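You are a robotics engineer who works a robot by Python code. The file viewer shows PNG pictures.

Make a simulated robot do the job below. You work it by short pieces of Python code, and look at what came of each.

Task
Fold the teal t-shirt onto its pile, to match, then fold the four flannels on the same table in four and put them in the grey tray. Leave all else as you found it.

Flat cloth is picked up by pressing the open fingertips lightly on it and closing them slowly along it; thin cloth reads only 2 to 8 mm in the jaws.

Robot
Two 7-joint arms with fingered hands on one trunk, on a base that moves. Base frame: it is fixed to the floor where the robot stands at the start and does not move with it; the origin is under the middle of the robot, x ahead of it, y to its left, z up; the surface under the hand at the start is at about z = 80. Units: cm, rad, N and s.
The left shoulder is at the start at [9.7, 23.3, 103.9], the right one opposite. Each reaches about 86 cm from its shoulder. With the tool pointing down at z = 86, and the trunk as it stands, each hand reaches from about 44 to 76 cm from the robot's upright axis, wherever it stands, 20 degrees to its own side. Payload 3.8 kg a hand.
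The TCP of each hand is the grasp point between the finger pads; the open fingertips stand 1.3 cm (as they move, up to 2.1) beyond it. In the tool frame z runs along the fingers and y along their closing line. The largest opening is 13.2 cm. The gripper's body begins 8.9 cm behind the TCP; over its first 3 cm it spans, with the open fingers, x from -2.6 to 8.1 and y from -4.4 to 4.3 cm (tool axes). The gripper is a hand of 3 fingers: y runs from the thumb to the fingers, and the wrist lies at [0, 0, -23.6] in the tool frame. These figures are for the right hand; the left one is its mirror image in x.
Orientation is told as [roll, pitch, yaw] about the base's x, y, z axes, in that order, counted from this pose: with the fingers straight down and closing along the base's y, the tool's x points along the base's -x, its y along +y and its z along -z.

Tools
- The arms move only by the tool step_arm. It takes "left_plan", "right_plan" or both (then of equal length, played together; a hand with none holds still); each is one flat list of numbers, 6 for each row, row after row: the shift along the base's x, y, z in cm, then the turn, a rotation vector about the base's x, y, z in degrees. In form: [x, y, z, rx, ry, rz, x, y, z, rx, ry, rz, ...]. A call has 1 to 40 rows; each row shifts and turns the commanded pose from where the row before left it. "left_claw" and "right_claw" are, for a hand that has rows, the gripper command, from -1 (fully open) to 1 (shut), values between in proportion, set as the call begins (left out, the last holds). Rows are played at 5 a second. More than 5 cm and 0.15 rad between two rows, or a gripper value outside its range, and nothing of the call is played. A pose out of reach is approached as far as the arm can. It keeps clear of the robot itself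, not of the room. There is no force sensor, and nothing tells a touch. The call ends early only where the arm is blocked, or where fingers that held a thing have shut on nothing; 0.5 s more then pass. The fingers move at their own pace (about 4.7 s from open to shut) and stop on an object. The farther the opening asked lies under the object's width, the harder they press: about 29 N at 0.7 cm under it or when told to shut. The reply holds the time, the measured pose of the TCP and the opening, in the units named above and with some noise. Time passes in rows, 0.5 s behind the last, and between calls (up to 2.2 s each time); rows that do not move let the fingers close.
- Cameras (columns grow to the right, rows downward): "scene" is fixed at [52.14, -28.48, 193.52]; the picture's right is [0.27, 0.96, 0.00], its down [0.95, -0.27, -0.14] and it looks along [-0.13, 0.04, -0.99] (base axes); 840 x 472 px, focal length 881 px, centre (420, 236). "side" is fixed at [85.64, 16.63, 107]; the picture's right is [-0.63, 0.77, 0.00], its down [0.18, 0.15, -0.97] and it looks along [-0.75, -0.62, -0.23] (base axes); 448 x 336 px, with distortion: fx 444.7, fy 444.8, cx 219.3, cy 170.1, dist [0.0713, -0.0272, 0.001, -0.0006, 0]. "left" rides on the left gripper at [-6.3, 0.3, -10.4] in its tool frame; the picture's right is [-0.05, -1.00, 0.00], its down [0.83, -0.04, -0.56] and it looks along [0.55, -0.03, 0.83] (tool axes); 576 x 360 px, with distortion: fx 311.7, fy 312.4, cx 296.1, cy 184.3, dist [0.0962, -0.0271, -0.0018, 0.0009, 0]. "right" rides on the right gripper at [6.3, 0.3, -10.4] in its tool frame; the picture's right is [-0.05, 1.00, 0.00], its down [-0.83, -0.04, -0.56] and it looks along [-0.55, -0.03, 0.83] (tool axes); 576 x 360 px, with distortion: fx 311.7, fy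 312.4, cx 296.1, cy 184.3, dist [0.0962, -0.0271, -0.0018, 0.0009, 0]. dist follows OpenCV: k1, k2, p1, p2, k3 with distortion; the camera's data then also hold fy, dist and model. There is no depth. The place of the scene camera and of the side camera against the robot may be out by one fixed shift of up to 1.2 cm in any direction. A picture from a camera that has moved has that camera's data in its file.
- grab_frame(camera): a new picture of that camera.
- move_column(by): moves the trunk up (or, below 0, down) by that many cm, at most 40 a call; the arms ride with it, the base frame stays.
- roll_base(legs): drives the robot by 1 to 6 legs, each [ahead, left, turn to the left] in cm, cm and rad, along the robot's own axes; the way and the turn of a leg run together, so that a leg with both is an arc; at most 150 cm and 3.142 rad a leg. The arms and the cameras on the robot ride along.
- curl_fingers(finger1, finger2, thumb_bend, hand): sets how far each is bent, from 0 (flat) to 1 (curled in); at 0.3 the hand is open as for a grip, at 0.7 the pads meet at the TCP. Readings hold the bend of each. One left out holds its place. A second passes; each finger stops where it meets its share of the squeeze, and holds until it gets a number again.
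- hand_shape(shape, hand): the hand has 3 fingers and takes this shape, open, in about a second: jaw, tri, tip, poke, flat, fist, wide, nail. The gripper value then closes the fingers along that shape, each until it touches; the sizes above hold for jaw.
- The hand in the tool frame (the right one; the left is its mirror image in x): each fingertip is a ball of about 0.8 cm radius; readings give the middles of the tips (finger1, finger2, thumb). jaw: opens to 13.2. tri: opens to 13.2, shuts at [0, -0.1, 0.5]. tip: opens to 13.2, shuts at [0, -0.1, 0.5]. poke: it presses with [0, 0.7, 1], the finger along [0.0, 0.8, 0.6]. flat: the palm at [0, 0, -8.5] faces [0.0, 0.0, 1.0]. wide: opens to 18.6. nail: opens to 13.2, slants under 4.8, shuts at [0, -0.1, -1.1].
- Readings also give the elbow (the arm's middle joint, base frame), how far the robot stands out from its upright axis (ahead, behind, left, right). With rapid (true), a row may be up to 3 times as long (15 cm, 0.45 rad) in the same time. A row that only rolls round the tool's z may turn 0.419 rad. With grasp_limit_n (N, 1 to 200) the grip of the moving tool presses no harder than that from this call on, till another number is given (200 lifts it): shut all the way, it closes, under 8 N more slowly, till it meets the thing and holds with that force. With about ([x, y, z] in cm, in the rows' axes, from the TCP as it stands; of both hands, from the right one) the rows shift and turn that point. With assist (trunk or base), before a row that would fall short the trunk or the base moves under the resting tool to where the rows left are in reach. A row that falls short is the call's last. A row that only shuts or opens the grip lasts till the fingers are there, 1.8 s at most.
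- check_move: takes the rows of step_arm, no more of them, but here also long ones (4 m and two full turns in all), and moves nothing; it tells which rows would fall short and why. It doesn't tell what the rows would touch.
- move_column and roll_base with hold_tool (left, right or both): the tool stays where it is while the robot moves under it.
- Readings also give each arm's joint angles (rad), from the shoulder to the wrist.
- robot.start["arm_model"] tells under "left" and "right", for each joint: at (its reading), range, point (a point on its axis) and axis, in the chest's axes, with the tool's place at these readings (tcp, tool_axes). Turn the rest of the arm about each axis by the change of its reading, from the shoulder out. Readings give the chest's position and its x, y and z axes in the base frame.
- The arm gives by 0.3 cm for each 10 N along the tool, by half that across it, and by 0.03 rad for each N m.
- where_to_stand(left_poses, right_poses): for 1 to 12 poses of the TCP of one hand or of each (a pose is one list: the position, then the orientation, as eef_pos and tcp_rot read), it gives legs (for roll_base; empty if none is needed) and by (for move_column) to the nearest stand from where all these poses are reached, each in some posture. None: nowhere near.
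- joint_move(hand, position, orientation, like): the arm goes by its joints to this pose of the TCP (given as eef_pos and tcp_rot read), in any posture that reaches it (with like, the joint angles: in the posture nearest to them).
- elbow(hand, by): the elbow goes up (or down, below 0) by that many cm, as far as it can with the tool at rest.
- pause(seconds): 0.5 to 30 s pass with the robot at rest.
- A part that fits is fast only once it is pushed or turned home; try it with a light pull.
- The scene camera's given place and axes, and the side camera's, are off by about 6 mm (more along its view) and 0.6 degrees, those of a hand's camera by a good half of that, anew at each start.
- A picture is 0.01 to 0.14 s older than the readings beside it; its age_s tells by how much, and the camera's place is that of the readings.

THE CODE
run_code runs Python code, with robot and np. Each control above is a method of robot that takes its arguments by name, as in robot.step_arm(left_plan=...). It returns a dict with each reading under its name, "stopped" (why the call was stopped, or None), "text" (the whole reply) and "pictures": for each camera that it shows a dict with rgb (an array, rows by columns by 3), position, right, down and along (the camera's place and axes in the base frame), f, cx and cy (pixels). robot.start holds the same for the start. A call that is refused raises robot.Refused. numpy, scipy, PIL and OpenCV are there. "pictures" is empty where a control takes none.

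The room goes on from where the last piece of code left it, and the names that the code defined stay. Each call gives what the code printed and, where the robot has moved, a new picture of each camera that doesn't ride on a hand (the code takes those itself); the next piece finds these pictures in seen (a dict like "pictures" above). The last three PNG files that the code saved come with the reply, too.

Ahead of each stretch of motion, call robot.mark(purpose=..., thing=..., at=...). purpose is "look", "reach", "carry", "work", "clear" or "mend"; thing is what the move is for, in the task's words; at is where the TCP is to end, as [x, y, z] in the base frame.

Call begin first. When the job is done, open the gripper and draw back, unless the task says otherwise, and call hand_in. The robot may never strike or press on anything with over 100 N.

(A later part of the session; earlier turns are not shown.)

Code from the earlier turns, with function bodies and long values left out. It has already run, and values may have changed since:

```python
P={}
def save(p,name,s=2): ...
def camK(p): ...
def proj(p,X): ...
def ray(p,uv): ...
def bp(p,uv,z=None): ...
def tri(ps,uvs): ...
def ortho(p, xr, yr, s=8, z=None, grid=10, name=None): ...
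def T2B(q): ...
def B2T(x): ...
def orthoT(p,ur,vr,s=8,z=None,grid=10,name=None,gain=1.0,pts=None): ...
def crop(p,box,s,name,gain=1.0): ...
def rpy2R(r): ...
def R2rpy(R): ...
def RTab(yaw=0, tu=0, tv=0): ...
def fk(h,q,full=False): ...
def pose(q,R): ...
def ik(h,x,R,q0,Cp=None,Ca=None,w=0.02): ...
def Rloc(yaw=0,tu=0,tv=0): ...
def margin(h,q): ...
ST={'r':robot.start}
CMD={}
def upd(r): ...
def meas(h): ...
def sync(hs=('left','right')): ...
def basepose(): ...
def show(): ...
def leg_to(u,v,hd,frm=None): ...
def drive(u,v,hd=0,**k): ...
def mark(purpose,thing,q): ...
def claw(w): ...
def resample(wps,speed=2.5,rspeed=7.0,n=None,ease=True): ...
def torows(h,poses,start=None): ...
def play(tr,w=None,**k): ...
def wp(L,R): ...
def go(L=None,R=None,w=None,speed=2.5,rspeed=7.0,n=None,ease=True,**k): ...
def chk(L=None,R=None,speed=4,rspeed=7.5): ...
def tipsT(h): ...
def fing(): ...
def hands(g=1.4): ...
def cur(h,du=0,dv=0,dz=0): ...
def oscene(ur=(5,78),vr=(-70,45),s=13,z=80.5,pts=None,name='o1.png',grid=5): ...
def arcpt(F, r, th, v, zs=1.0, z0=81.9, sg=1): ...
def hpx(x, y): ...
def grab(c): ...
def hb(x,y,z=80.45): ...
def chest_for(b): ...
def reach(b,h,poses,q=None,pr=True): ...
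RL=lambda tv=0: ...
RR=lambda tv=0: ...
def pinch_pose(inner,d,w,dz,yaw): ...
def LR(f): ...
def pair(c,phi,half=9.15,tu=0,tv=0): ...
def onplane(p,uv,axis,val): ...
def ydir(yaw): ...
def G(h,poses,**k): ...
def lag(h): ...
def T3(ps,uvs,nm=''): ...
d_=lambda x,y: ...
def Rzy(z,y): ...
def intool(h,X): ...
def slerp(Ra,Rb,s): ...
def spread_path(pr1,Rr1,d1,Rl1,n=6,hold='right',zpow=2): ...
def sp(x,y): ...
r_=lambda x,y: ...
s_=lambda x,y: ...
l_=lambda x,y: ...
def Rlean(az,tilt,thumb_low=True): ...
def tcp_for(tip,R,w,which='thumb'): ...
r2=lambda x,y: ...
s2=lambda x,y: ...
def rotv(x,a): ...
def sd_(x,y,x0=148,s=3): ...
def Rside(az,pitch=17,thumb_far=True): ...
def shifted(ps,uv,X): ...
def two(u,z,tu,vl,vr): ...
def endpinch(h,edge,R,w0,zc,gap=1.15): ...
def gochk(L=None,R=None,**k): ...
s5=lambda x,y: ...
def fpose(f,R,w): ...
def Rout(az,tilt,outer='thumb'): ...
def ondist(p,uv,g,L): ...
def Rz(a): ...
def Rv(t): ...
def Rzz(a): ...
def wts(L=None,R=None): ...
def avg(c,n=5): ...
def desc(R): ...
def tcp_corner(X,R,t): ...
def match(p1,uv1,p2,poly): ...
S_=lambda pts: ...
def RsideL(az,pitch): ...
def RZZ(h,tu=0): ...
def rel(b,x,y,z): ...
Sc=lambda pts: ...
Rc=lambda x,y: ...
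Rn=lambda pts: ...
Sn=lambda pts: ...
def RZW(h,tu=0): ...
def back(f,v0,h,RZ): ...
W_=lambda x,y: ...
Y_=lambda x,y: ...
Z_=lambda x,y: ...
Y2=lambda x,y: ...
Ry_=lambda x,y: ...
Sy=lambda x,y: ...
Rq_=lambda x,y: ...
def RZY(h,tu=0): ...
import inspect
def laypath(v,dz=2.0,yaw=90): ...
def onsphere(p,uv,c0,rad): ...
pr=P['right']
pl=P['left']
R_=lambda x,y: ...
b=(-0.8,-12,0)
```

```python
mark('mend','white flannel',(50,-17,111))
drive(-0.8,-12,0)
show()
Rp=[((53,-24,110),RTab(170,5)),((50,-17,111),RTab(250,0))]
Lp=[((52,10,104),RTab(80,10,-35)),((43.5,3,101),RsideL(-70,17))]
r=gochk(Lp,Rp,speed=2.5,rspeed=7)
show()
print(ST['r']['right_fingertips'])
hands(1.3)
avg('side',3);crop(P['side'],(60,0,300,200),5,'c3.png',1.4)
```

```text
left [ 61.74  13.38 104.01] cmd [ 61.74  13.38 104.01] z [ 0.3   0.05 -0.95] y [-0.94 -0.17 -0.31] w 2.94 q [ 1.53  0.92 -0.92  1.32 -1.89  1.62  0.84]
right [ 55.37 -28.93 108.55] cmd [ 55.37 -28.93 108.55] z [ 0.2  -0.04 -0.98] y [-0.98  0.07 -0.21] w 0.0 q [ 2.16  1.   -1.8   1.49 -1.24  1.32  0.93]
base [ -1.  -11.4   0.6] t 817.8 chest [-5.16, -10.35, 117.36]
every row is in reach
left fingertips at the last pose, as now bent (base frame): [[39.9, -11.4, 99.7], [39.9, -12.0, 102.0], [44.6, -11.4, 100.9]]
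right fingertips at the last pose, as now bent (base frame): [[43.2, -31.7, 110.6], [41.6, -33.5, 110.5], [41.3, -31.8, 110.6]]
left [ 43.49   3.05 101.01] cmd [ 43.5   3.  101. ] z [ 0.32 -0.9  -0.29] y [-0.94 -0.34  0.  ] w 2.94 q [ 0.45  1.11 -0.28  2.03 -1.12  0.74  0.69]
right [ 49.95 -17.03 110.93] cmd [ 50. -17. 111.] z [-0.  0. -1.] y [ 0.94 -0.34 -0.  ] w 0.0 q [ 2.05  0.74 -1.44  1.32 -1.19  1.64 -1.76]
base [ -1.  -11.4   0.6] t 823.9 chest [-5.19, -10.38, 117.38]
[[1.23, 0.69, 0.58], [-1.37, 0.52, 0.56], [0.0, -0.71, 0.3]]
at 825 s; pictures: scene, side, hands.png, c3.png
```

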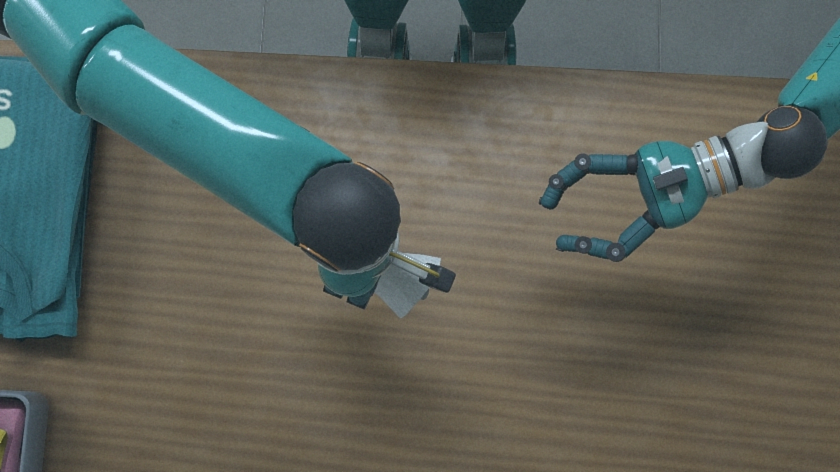

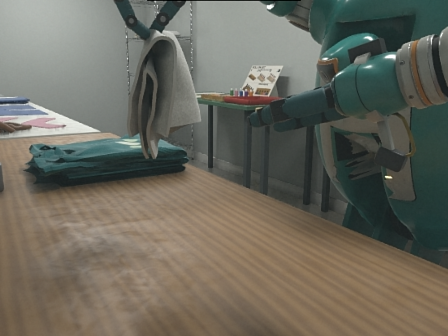

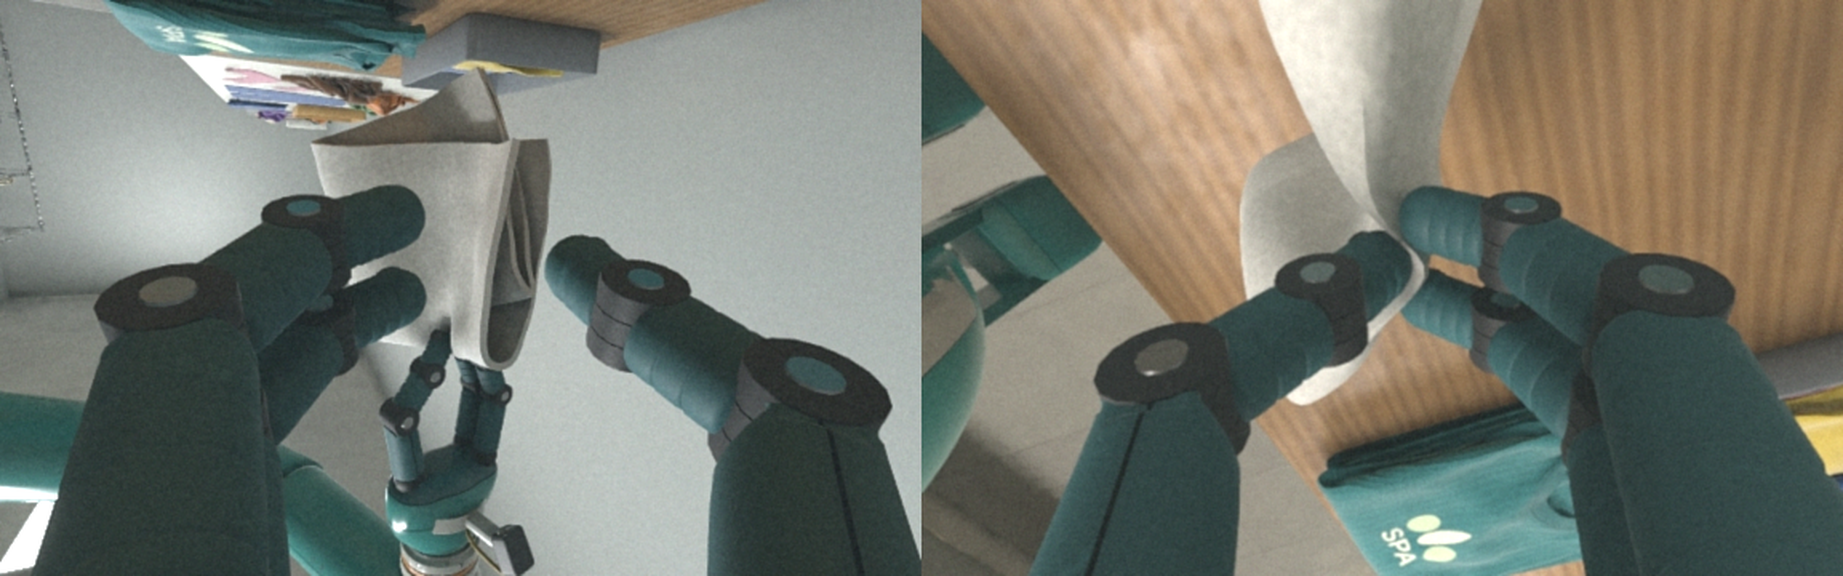

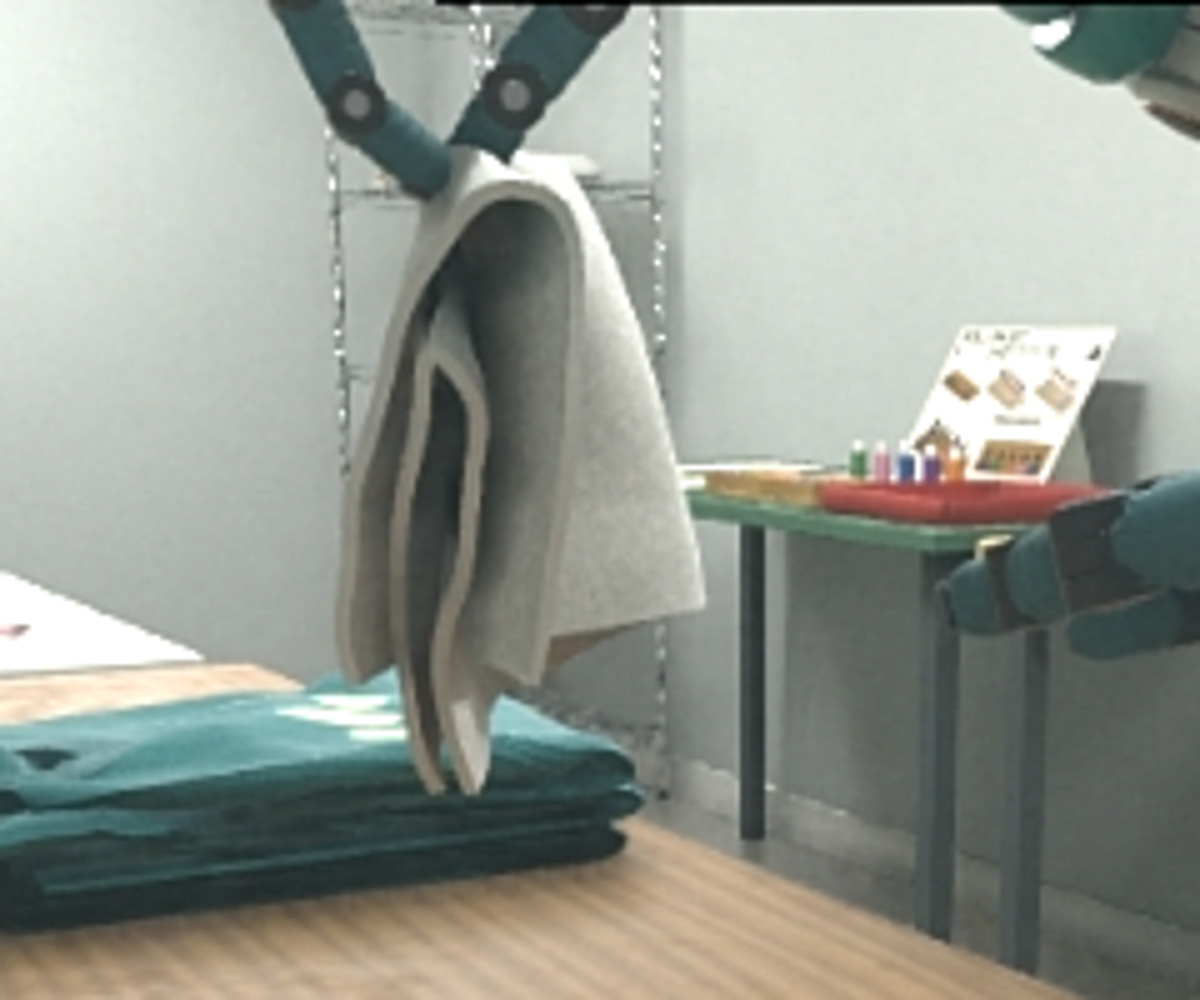

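```python
avg('left',4);avg('scene',4);avg('side',4)
pl,ps,pd=P['left'],P['scene'],P['side']
crop(pl,(180,20,380,250),5,'c1.png',1.3)
crop(ps,(310,220,470,340),7,'c2.png',1.6)
Sd=lambda x,y:(60+x/5-.5,y/5-.5)
Xb=T3([pl,pd],[hpx(548,140)[1],Sd(352,680)],'b')
Xb2=T3([pl,pd],[hpx(512,141)[1],Sd(540,683)],'b2')
Xf=T3([pl,pd],[hpx(313,145)[1],Sd(703,607)],'flute')
Xa=T3([pl,pd],[hpx(478,68)[1],Sd(470,793)],'a')
Xr=T3([pl,pd],[hpx(500,368)[1],Sd(520,185)],'ridge end')
```

```text
b [ 54.5 -14.   97.6] [0.12 0.12]
b2 [ 50.5 -10.5  97.7] [0.05 0.05]
flute [ 41.3 -17.9  98.5] [0.03 0.03]
a [ 50.4 -15.7  93.8] [0.03 0.03]
ridge end [ 50.7 -10.4 110.4] [0.05 0.05]
at 825 s; pictures: c1.png, c2.png
```

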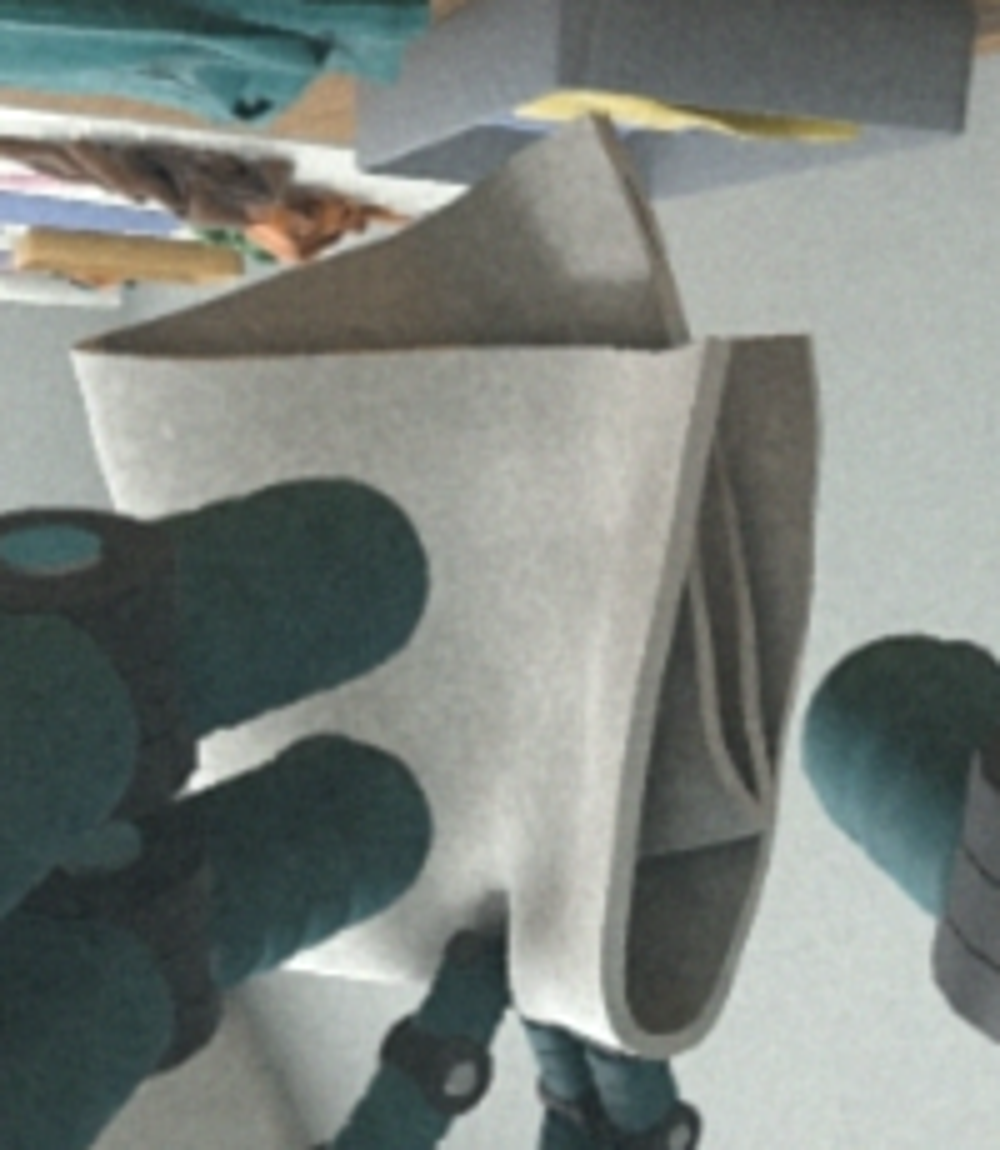

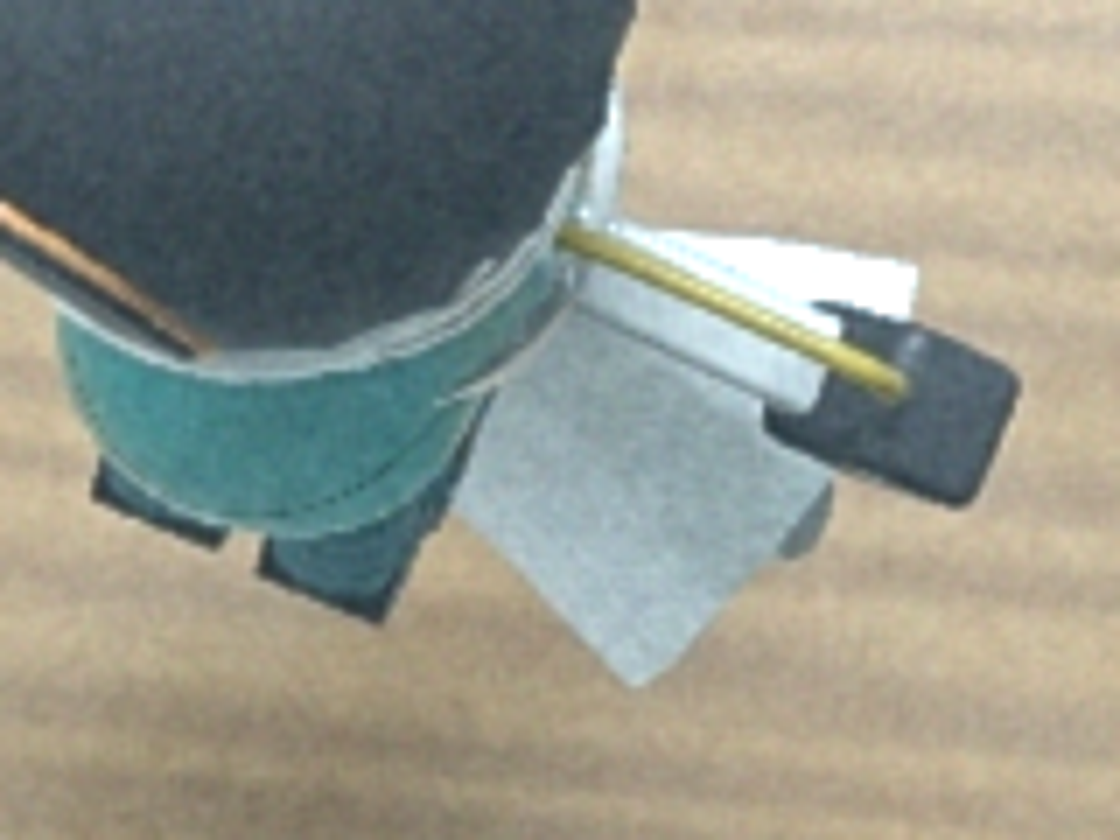

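```python
PL0=dict(P['left'])
Rg=RsideL(-86,7)
mark('mend','white flannel',(50.5,-11.8,99.3))
r=gochk([((48.3,-1.0,100.3),RsideL(-80,11)),((50.1,-6.0,99.9),Rg)],None,speed=2.2,rspeed=6)
show()
avg('left',4);avg('side',3)
crop(P['left'],(150,0,450,300),3.5,'c1.png',1.3)
crop(P['side'],(100,20,260,180),6,'c3.png',1.4)
```

```text
every row is in reach
left fingertips at the last pose, as now bent (base frame): [[43.2, -21.6, 98.6], [43.2, -21.8, 101.0], [47.8, -22.7, 99.9]]
left [50.1  -6.11 99.93] cmd [50.1 -6.  99.9] z [ 0.07 -0.99 -0.12] y [-1.   -0.07  0.  ] w 2.94 q [ 0.78  0.7  -0.42  1.5  -0.97  1.05  0.33]
right [ 49.97 -17.05 110.93] cmd [ 50. -17. 111.] z [ 0.  0. -1.] y [ 0.94 -0.34  0.  ] w 0.0 q [ 2.05  0.74 -1.44  1.32 -1.19  1.64 -1.76]
base [ -1.  -11.4   0.6] t 827.0 chest [-5.18, -10.39, 117.38]
at 828 s; pictures: scene, side, c1.png, c3.png
```

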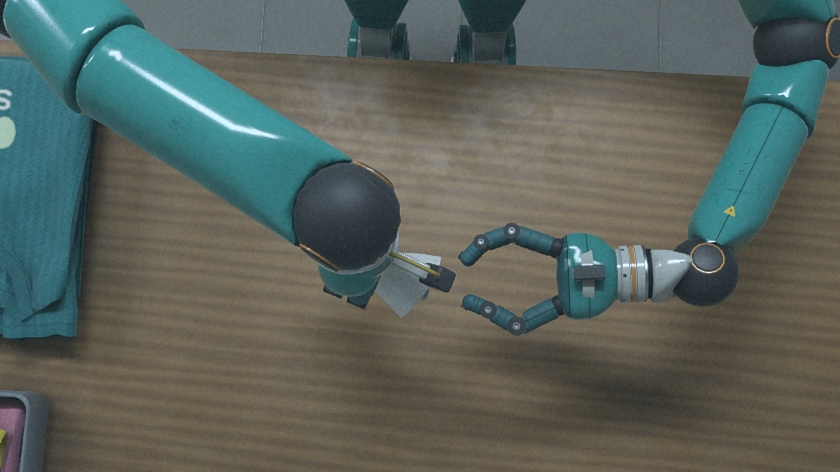

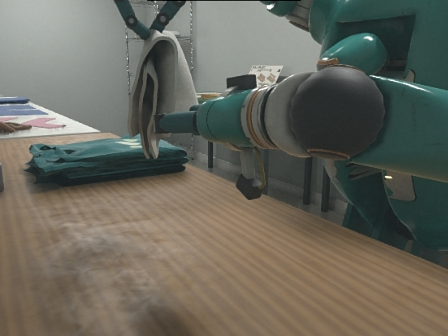

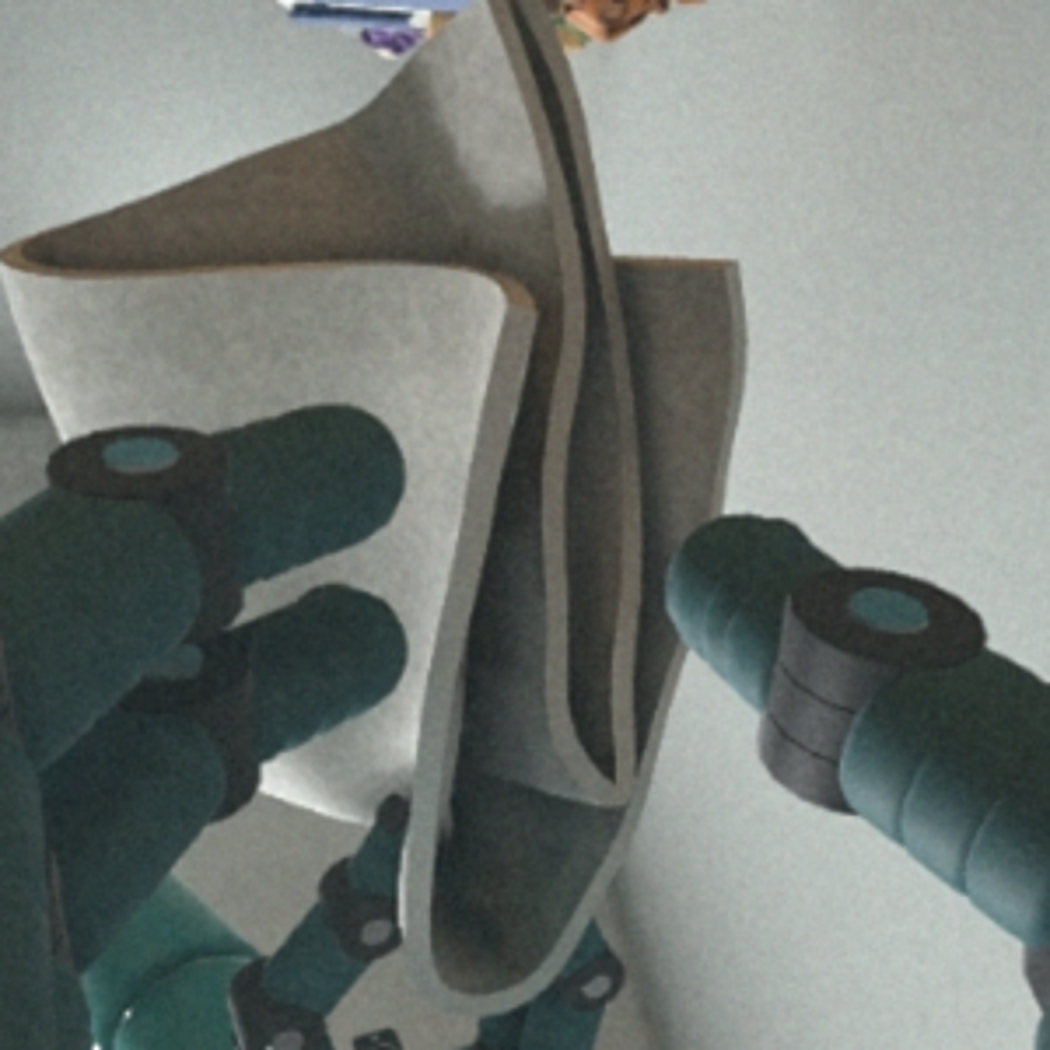

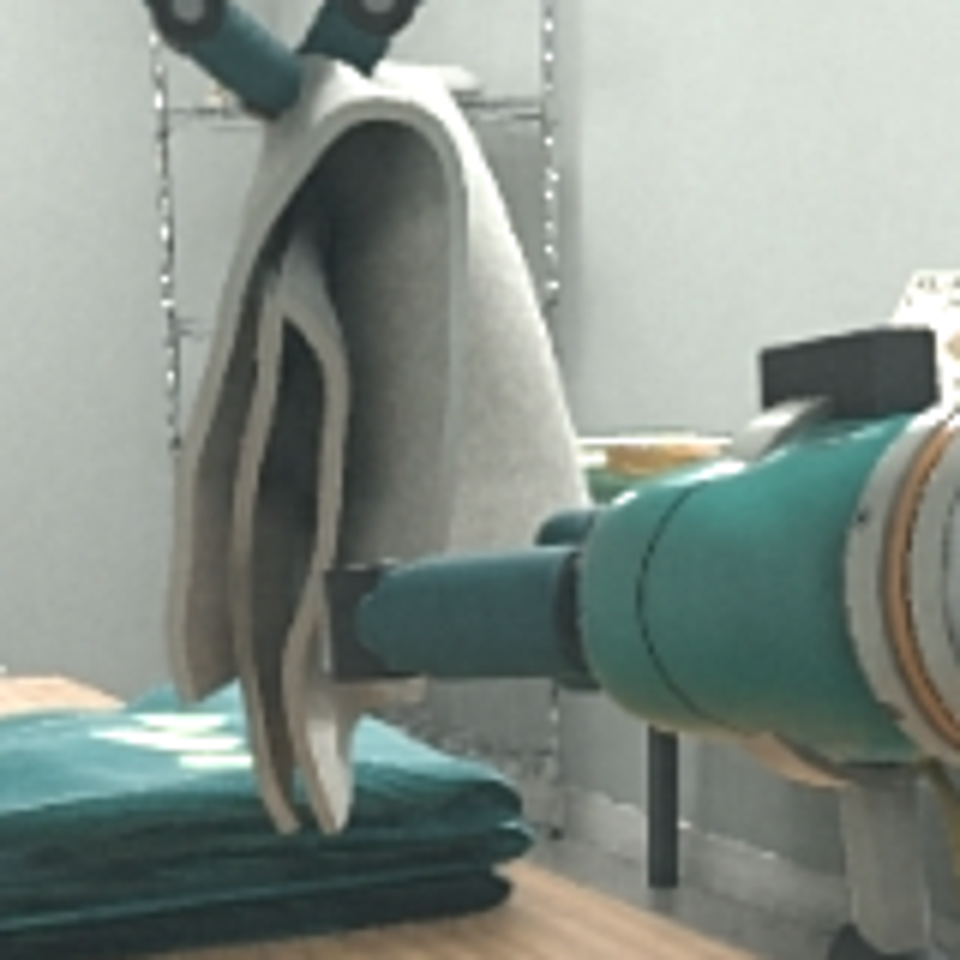

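```python
Lc=lambda x,y:(150+x/3.5-.5,y/3.5-.5)
L0=lambda x,y:(180+x/5-.5,20+y/5-.5)
pl=P['left']
X=T3([PL0,pl],[L0(716,339),Lc(525,310)],'b2 two left')
X2=T3([PL0,pl,pd],[L0(716,339),Lc(525,310),Sd(540,683)],'b2 three')
T3([PL0,pl],[L0(808,336),Lc(732,262)],'b')
print(intool('left',X),intool('left',X2))
# inner edge
for uv in [Lc(570,330),Lc(555,480)]:
    print(match(pl,uv,pd,[Sd(470,790),Sd(440,700),Sd(440,630),Sd(462,570),Sd(478,420)]))
for uv in [Lc(497,420)]:
    print(match(pl,uv,pd,[Sd(540,683),Sd(555,500),Sd(577,280)]))
```

```text
b2 two left [50.4 -9.9 97.5] [0.08 0.08]
b2 three [ 50.5 -10.4  97.7] [0.14 0.16 0.14]
b [ 54.1 -13.7  97.3] [0.09 0.09]
[-1.9 -0.1  4. ] [-1.7 -0.2  4.5]
(np.float64(0.039449405543492445), array([ 51.61664859, -14.52254345,  98.5564677 ]), array([147.5, 127.5]))
(np.float64(0.0013811751220056579), array([ 51.3830157 , -13.28107951, 100.87115829]), array([152.12857143, 111.35714286]))
(np.float64(0.08552407413243096), array([ 50.15772144, -10.82422574,  99.15230181]), array([168.35714286, 125.64285714]))
at 828 s; pictures: none, as the robot has not moved
```

```python
go([((50.35,-11.65,99.3),Rg)],None,speed=1.5)
go([CMD['left']],None,w={'left':0},n=6)
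show();fing()
avg('left',3);avg('side',3)
crop(P['left'],(150,0,450,300),3.5,'c1.png',1.3)
crop(P['side'],(100,20,260,180),6,'c3.png',1.4)
```

```text
left [ 50.38 -11.63  99.3 ] cmd [ 50.35 -11.65  99.3 ] z [ 0.07 -0.99 -0.12] y [-1.   -0.07  0.  ] w 0.0 q [ 0.84  0.62 -0.5   1.5  -1.04  0.96  0.36]
right [ 49.97 -17.05 110.91] cmd [ 50. -17. 111.] z [ 0.  0. -1.] y [ 0.94 -0.34  0.  ] w 0.0 q [ 2.05  0.74 -1.44  1.32 -1.19  1.64 -1.76]
base [ -1.  -11.4   0.6] t 832.0 chest [-5.18, -10.38, 117.38]
left [[-1.19, 0.25, 0.55], [1.12, 0.53, 0.64], [0.0, -0.71, 0.47]] [0.72, 0.71, 0.7]
right [[1.23, 0.69, 0.58], [-1.37, 0.52, 0.56], [0.0, -0.71, 0.3]] [0.71, 0.71, 0.71]
at 832 s; pictures: scene, side, c1.png, c3.png
```

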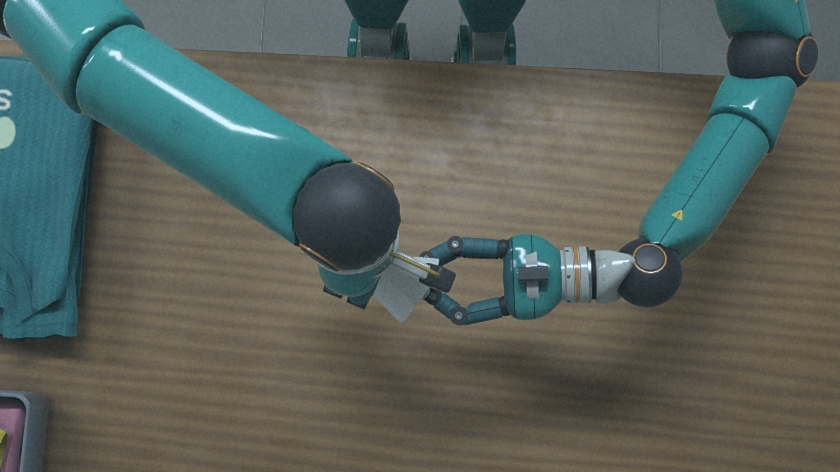

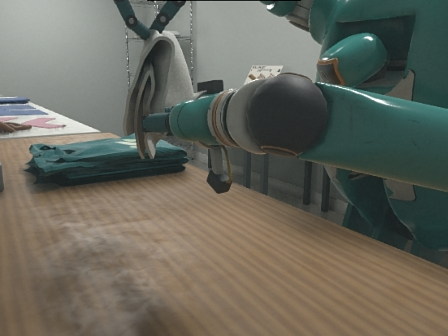

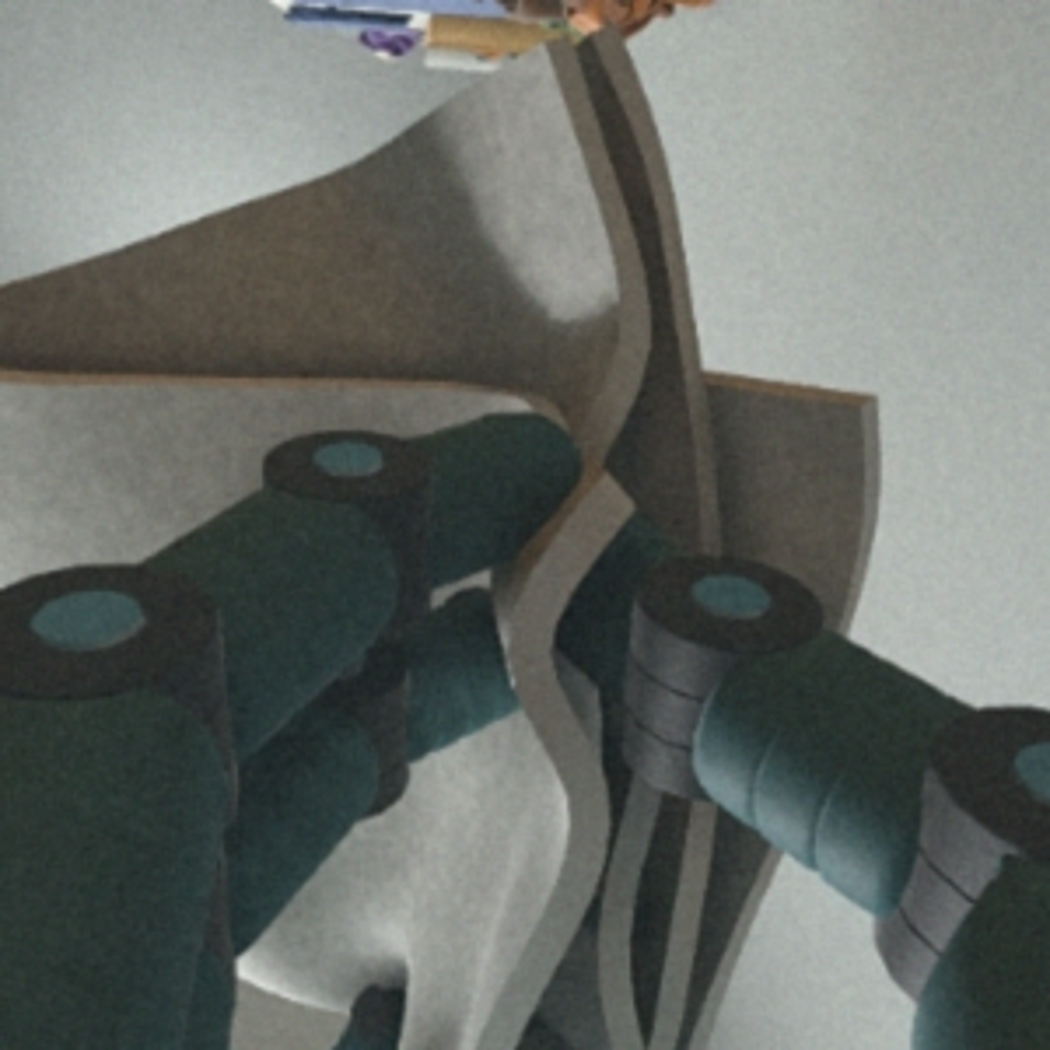

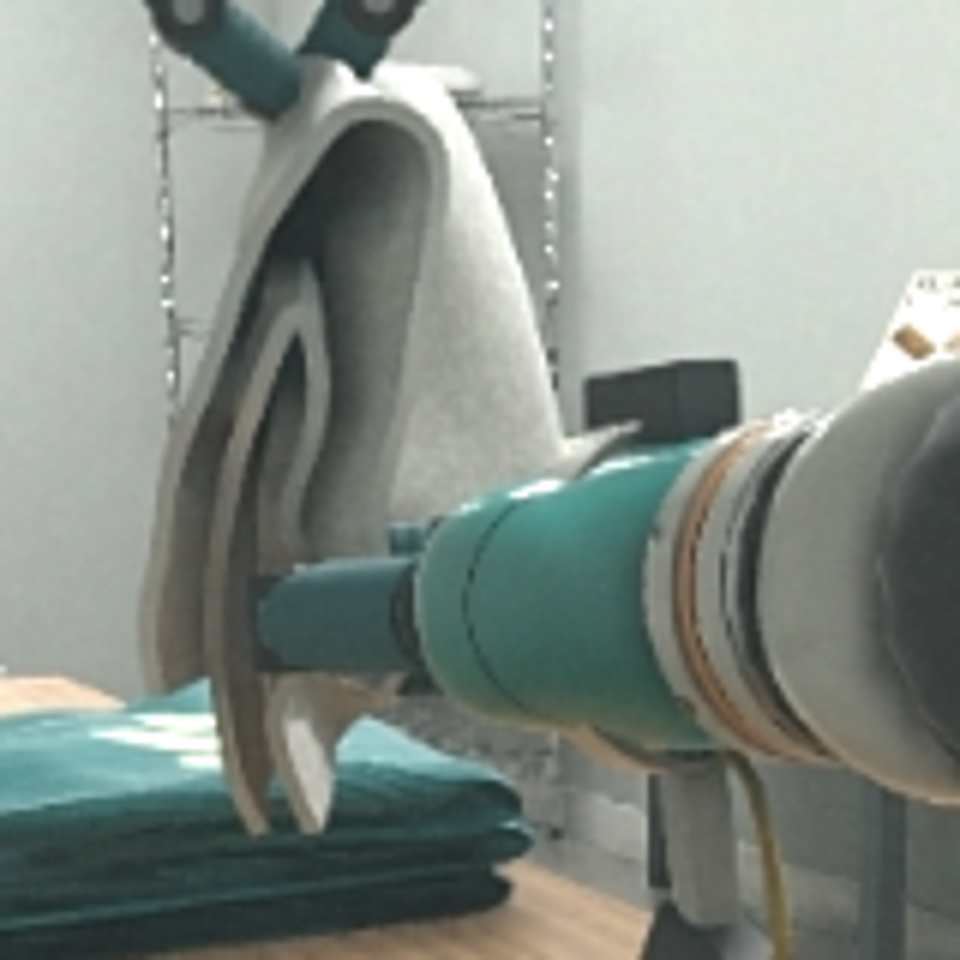

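```python
Lp=[((50.2,-6.6,108.0),RsideL(-88,30)),((50,-5.0,118.0),RTab(90,0,-30))]
Rp=[((50,-17,114.5),RTab(250,0)),((50,-17,117.5),RTab(250,0))]
mark('mend','white flannel',(50,-5,118))
r=gochk(Lp,Rp,speed=2.0,rspeed=6)
if r:
    go(None,[CMD['right']],w={'right':3.0},n=5)
show();fing()
hands(1.3)
```

```text
every row is in reach
left fingertips at the last pose, as now bent (base frame): [[45.7, -20.0, 116.9], [44.9, -21.9, 118.1], [46.3, -21.2, 117.6]]
right fingertips at the last pose, as now bent (base frame): [[43.1, -31.7, 116.9], [41.5, -33.5, 116.9], [41.3, -31.7, 117.1]]
left [ 50.04  -4.98 118.03] cmd [ 50.  -5. 118.] z [ 0.   -0.5  -0.87] y [-1.  0. -0.] w 0.0 q [ 1.71  0.86 -0.79  1.38 -1.24  1.65  1.  ]
right [ 49.94 -16.98 117.48] cmd [ 50.  -17.  117.5] z [-0.  0. -1.] y [ 0.94 -0.34 -0.  ] w 3.18 q [ 2.14  0.72 -1.4   1.18 -1.15  1.77 -1.82]
base [ -1.  -11.4   0.6] t 837.0 chest [-5.17, -10.38, 117.36]
left [[-1.19, 0.25, 0.55], [1.12, 0.53, 0.64], [0.01, -0.66, 0.41]] [0.72, 0.71, 0.7]
right [[1.27, 2.3, 0.61], [-1.23, 2.28, 0.47], [0.02, -2.41, 0.45]] [0.61, 0.61, 0.6]
at 837 s; pictures: scene, side, hands.png
```

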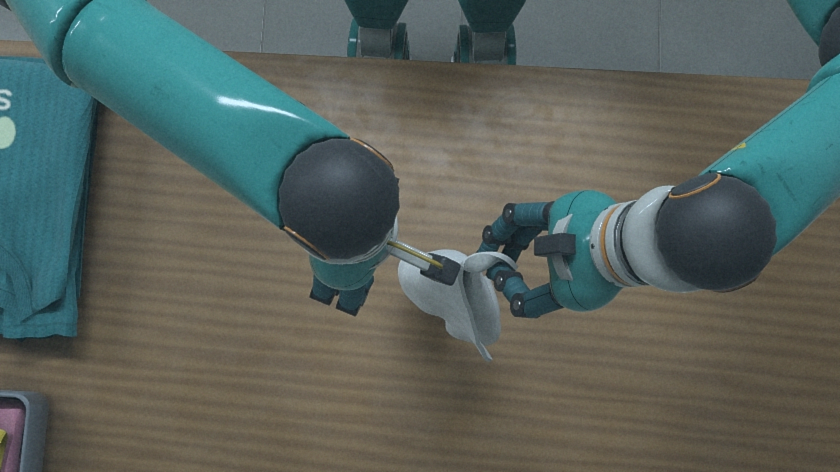

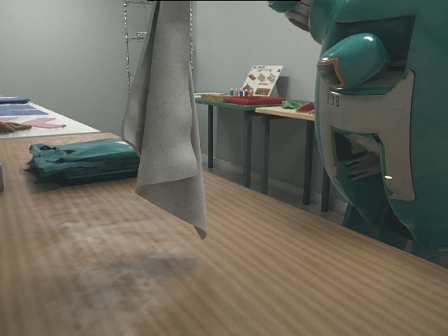

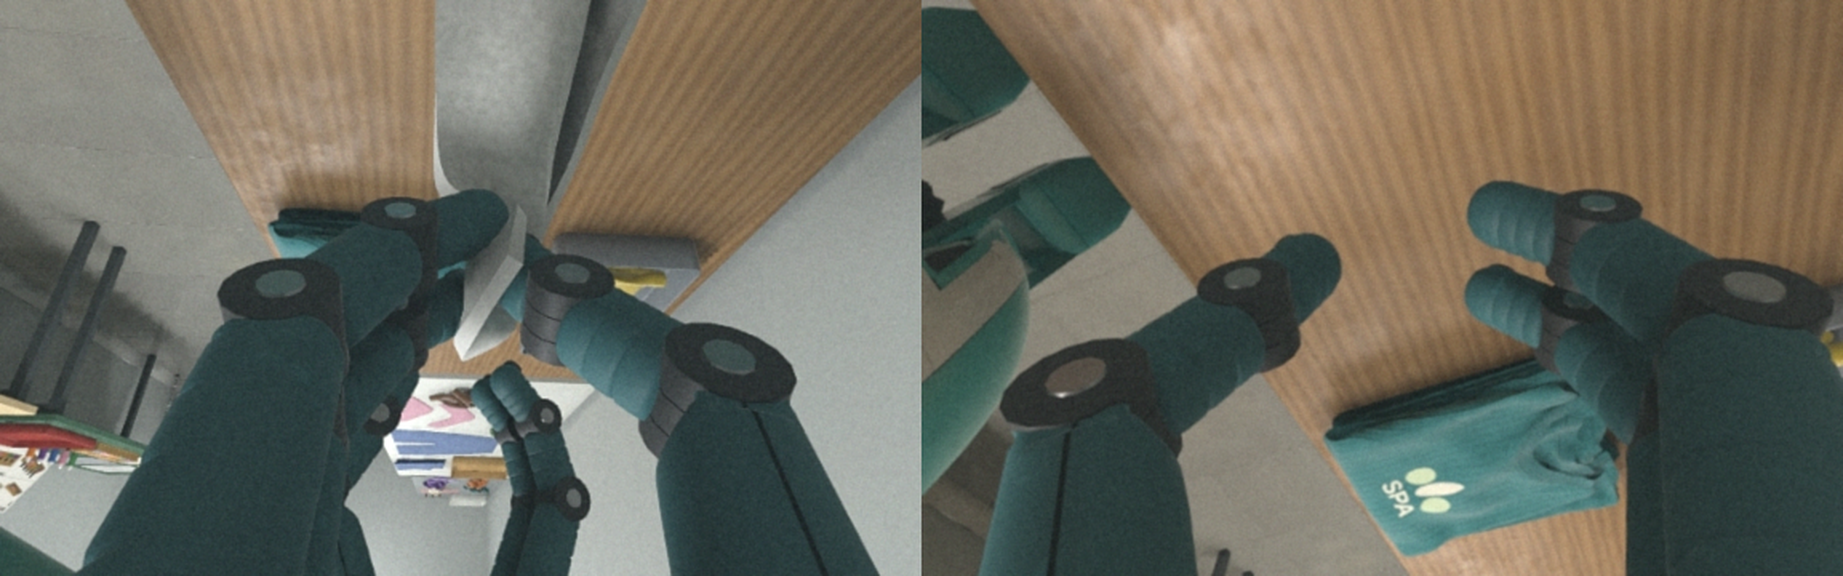

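```python
avg('left',4);avg('side',4);avg('scene',4)
crop(P['side'],(90,0,250,260),4.5,'c1.png',1.5)
crop(P['scene'],(380,225,540,375),7,'c2.png',1.6)
crop(P['left'],(220,0,440,260),4,'c3.png',1.6)
```

```text
at 841 s; pictures: c1.png, c2.png, c3.png
```

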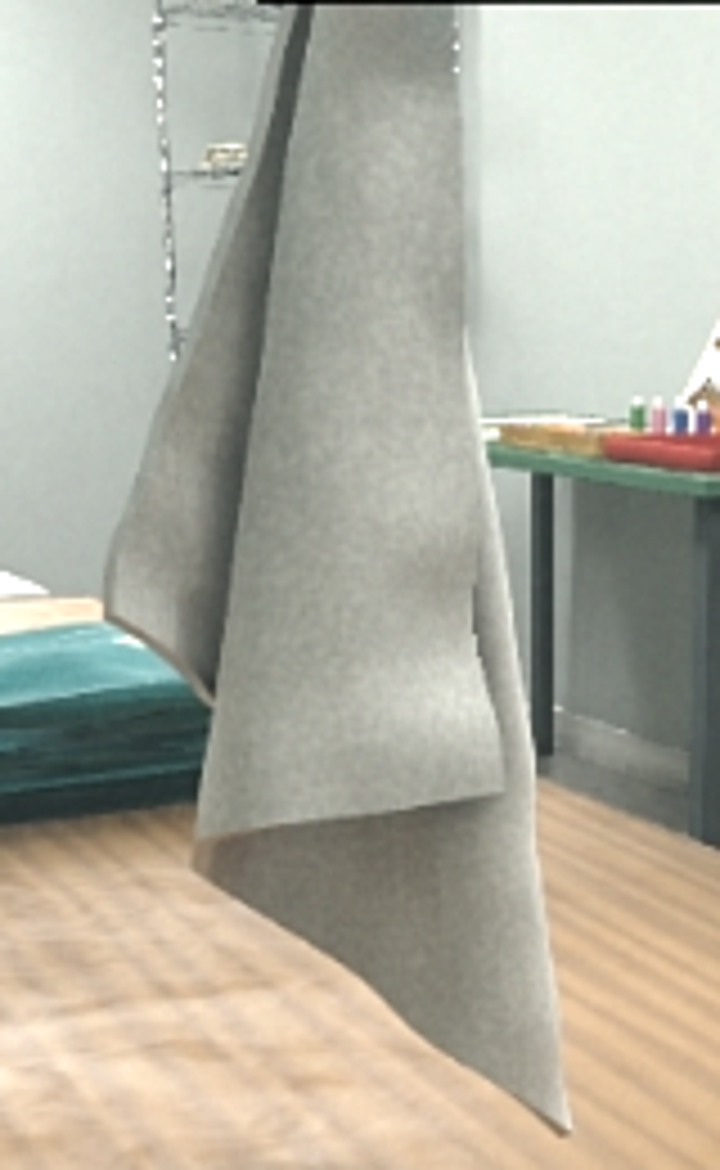

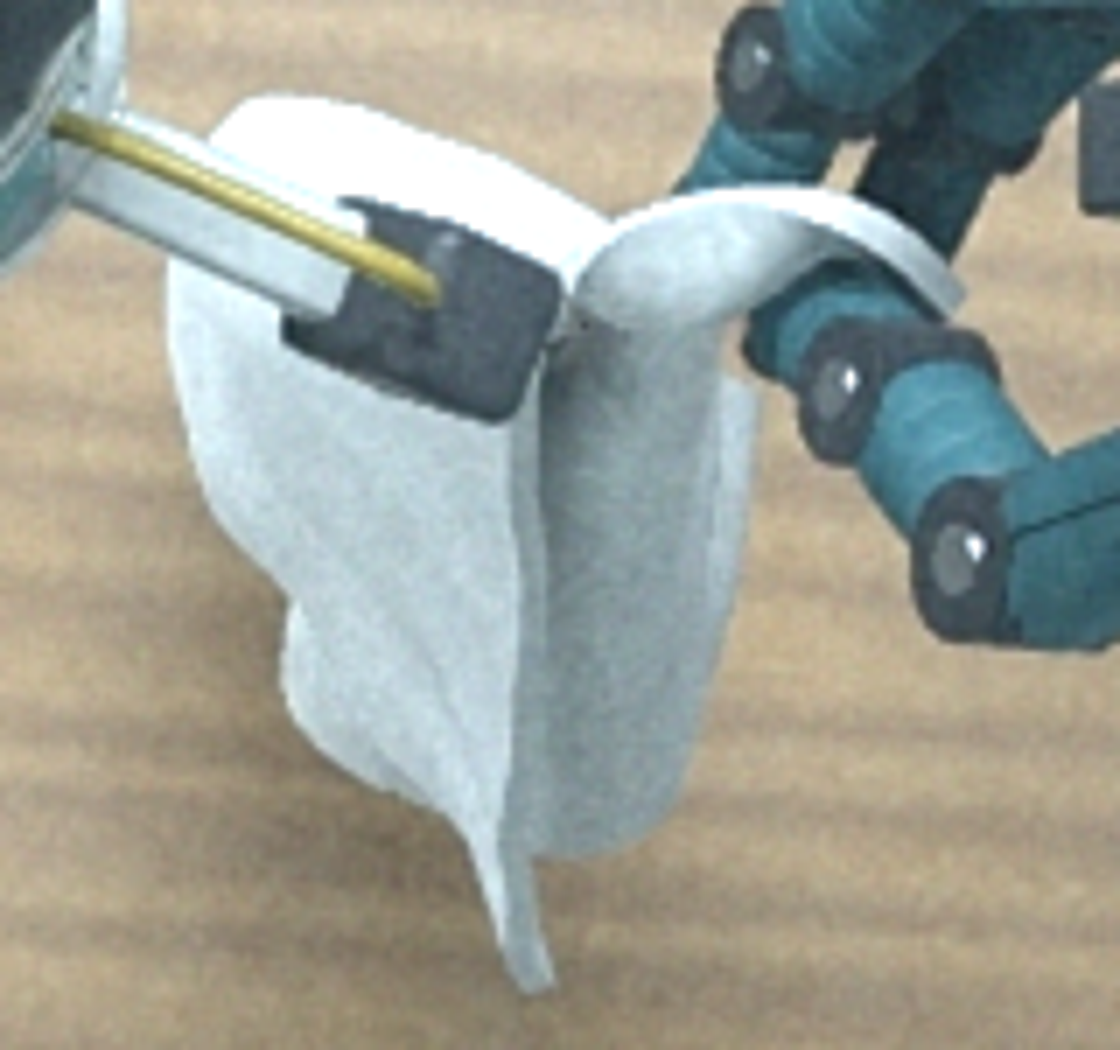

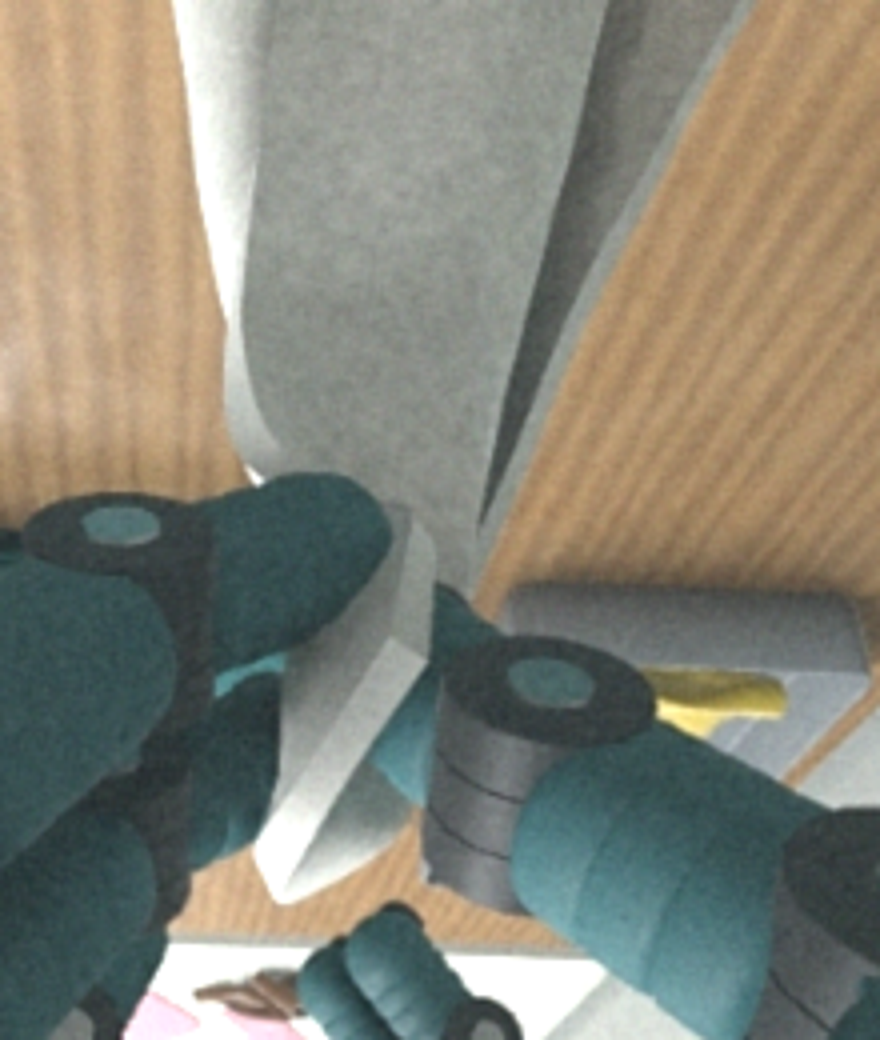

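```python
ps,pd=P['scene'],P['side']
Xb=T3([ps,pd],[(380+535/7-.5,225+990/7-.5),(90+108/4.5-.5,615/4.5-.5)],'b')
pL=meas('left')[0]
dyaw=-110
pL1=np.array([50,-2.5,120.5])
d=Rz(dyaw)@(Xb-pL);print('pred',(pL1+d).round(1))
b=basepose()
RH=Rz(dyaw)@RTab(90,0,-8)
print(desc(RH))
reach(b,'left',[((50,-4,119),RTab(40,0,-12)),(pL1,RTab(-20,8,0))])
reach(b,'right',[((47,-26,113),RTab(165,0,12)),((42,-26,106),RTab(95,12,50)),((40,-22,103),Rside(68,17)),((44.5,-10,99.5),Rside(68,17))]);
```

```text
b [59.1 -7.1 98.9] [0.1 0.1]
pred [ 44.9 -10.3 101.4]
x[-0.93  0.34  0.14] y[ 0.34  0.94 -0.  ] z[-0.13  0.05 -0.99]
l [ 50  -4 119] err 0.00 marg 0.11 [ 1.87  0.75 -0.89  1.24 -1.36  1.9   0.14] elbow [ 33.  20. 128.]
l [ 50.  -2. 120.] err 0.00 marg 0.03 [ 1.95  0.74 -0.95  1.32 -1.5   1.98 -0.88] elbow [ 32.  20. 130.]
r [ 47 -26 113] err 0.00 marg 0.57 [ 2.12  1.15 -1.59  1.61 -0.98  1.44 -0.43] elbow [ 26. -52. 134.]
r [ 42 -26 106] err 0.00 marg 0.38 [ 1.94  1.61 -1.83  2.13 -0.64  0.55  0.35] elbow [ 16. -63. 129.]
r [ 40 -22 103] err 0.00 marg 0.22 [ 1.15  1.58 -1.28  2.3   0.21  0.16 -0.42] elbow [ 15. -65. 121.]
r [ 44. -10. 100.] err 0.00 marg 0.39 [ 1.28  1.13 -1.36  2.12  0.21 -0.13 -0.44] elbow [ 26. -58. 114.]
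at 841 s; pictures: none, as the robot has not moved
```

```python
Lp=[((50,-4,118.8),RTab(60,3,-18)),((50,-3.2,119.4),RTab(20,9,-6)),((50,-2.5,119.8),RTab(-20,14,0))]
Rp=[((47.5,-25,114),RTab(170,0,10)),((43,-27,107),RTab(100,12,45)),((40,-23,102.5),Rside(68,20))]
mark('mend','white flannel',(44.5,-10,99.5))
r=gochk(Lp,Rp,speed=2.5,rspeed=7.5)
show();fing()
avg('right',3);avg('side',3);avg('scene',3)
crop(P['side'],(110,0,290,260),4,'c1.png',1.5)
crop(P['scene'],(300,130,560,360),4,'c2.png',1.5)
crop(P['right'],(0,0,576,360),2,'c3.png',1.2)
```

```text
every row is in reach
left fingertips at the last pose, as now bent (base frame): [[47.8, -18.9, 119.5], [46.1, -17.3, 119.0], [46.2, -19.0, 119.4]]
right fingertips at the last pose, as now bent (base frame): [[28.7, -33.1, 101.2], [29.2, -32.5, 103.4], [32.5, -35.9, 102.3]]
left [ 50.05  -2.48 119.81] cmd [ 50.   -2.5 119.8] z [ 0.24 -0.   -0.97] y [0.33 0.94 0.08] w 0.0 q [ 2.04  0.85 -1.14  1.47 -1.43  1.79 -0.83]
right [ 40.02 -23.02 102.44] cmd [ 40.  -23.  102.5] z [ 0.36  0.87 -0.34] y [-0.93  0.38 -0.  ] w 3.18 q [ 1.15  1.61 -1.26  2.3  -0.12  0.17 -0.07]
base [ -1.  -11.4   0.6] t 848.5 chest [-5.1, -10.39, 117.29]
left [[-1.15, 0.09, 0.51], [1.12, 0.53, 0.64], [0.0, -0.64, 0.43]] [0.73, 0.71, 0.7]
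right [[1.27, 2.3, 0.61], [-1.23, 2.28, 0.47], [0.02, -2.41, 0.45]] [0.61, 0.61, 0.6]
at 850 s; pictures: scene, side, c1.png, c2.png, c3.png
```

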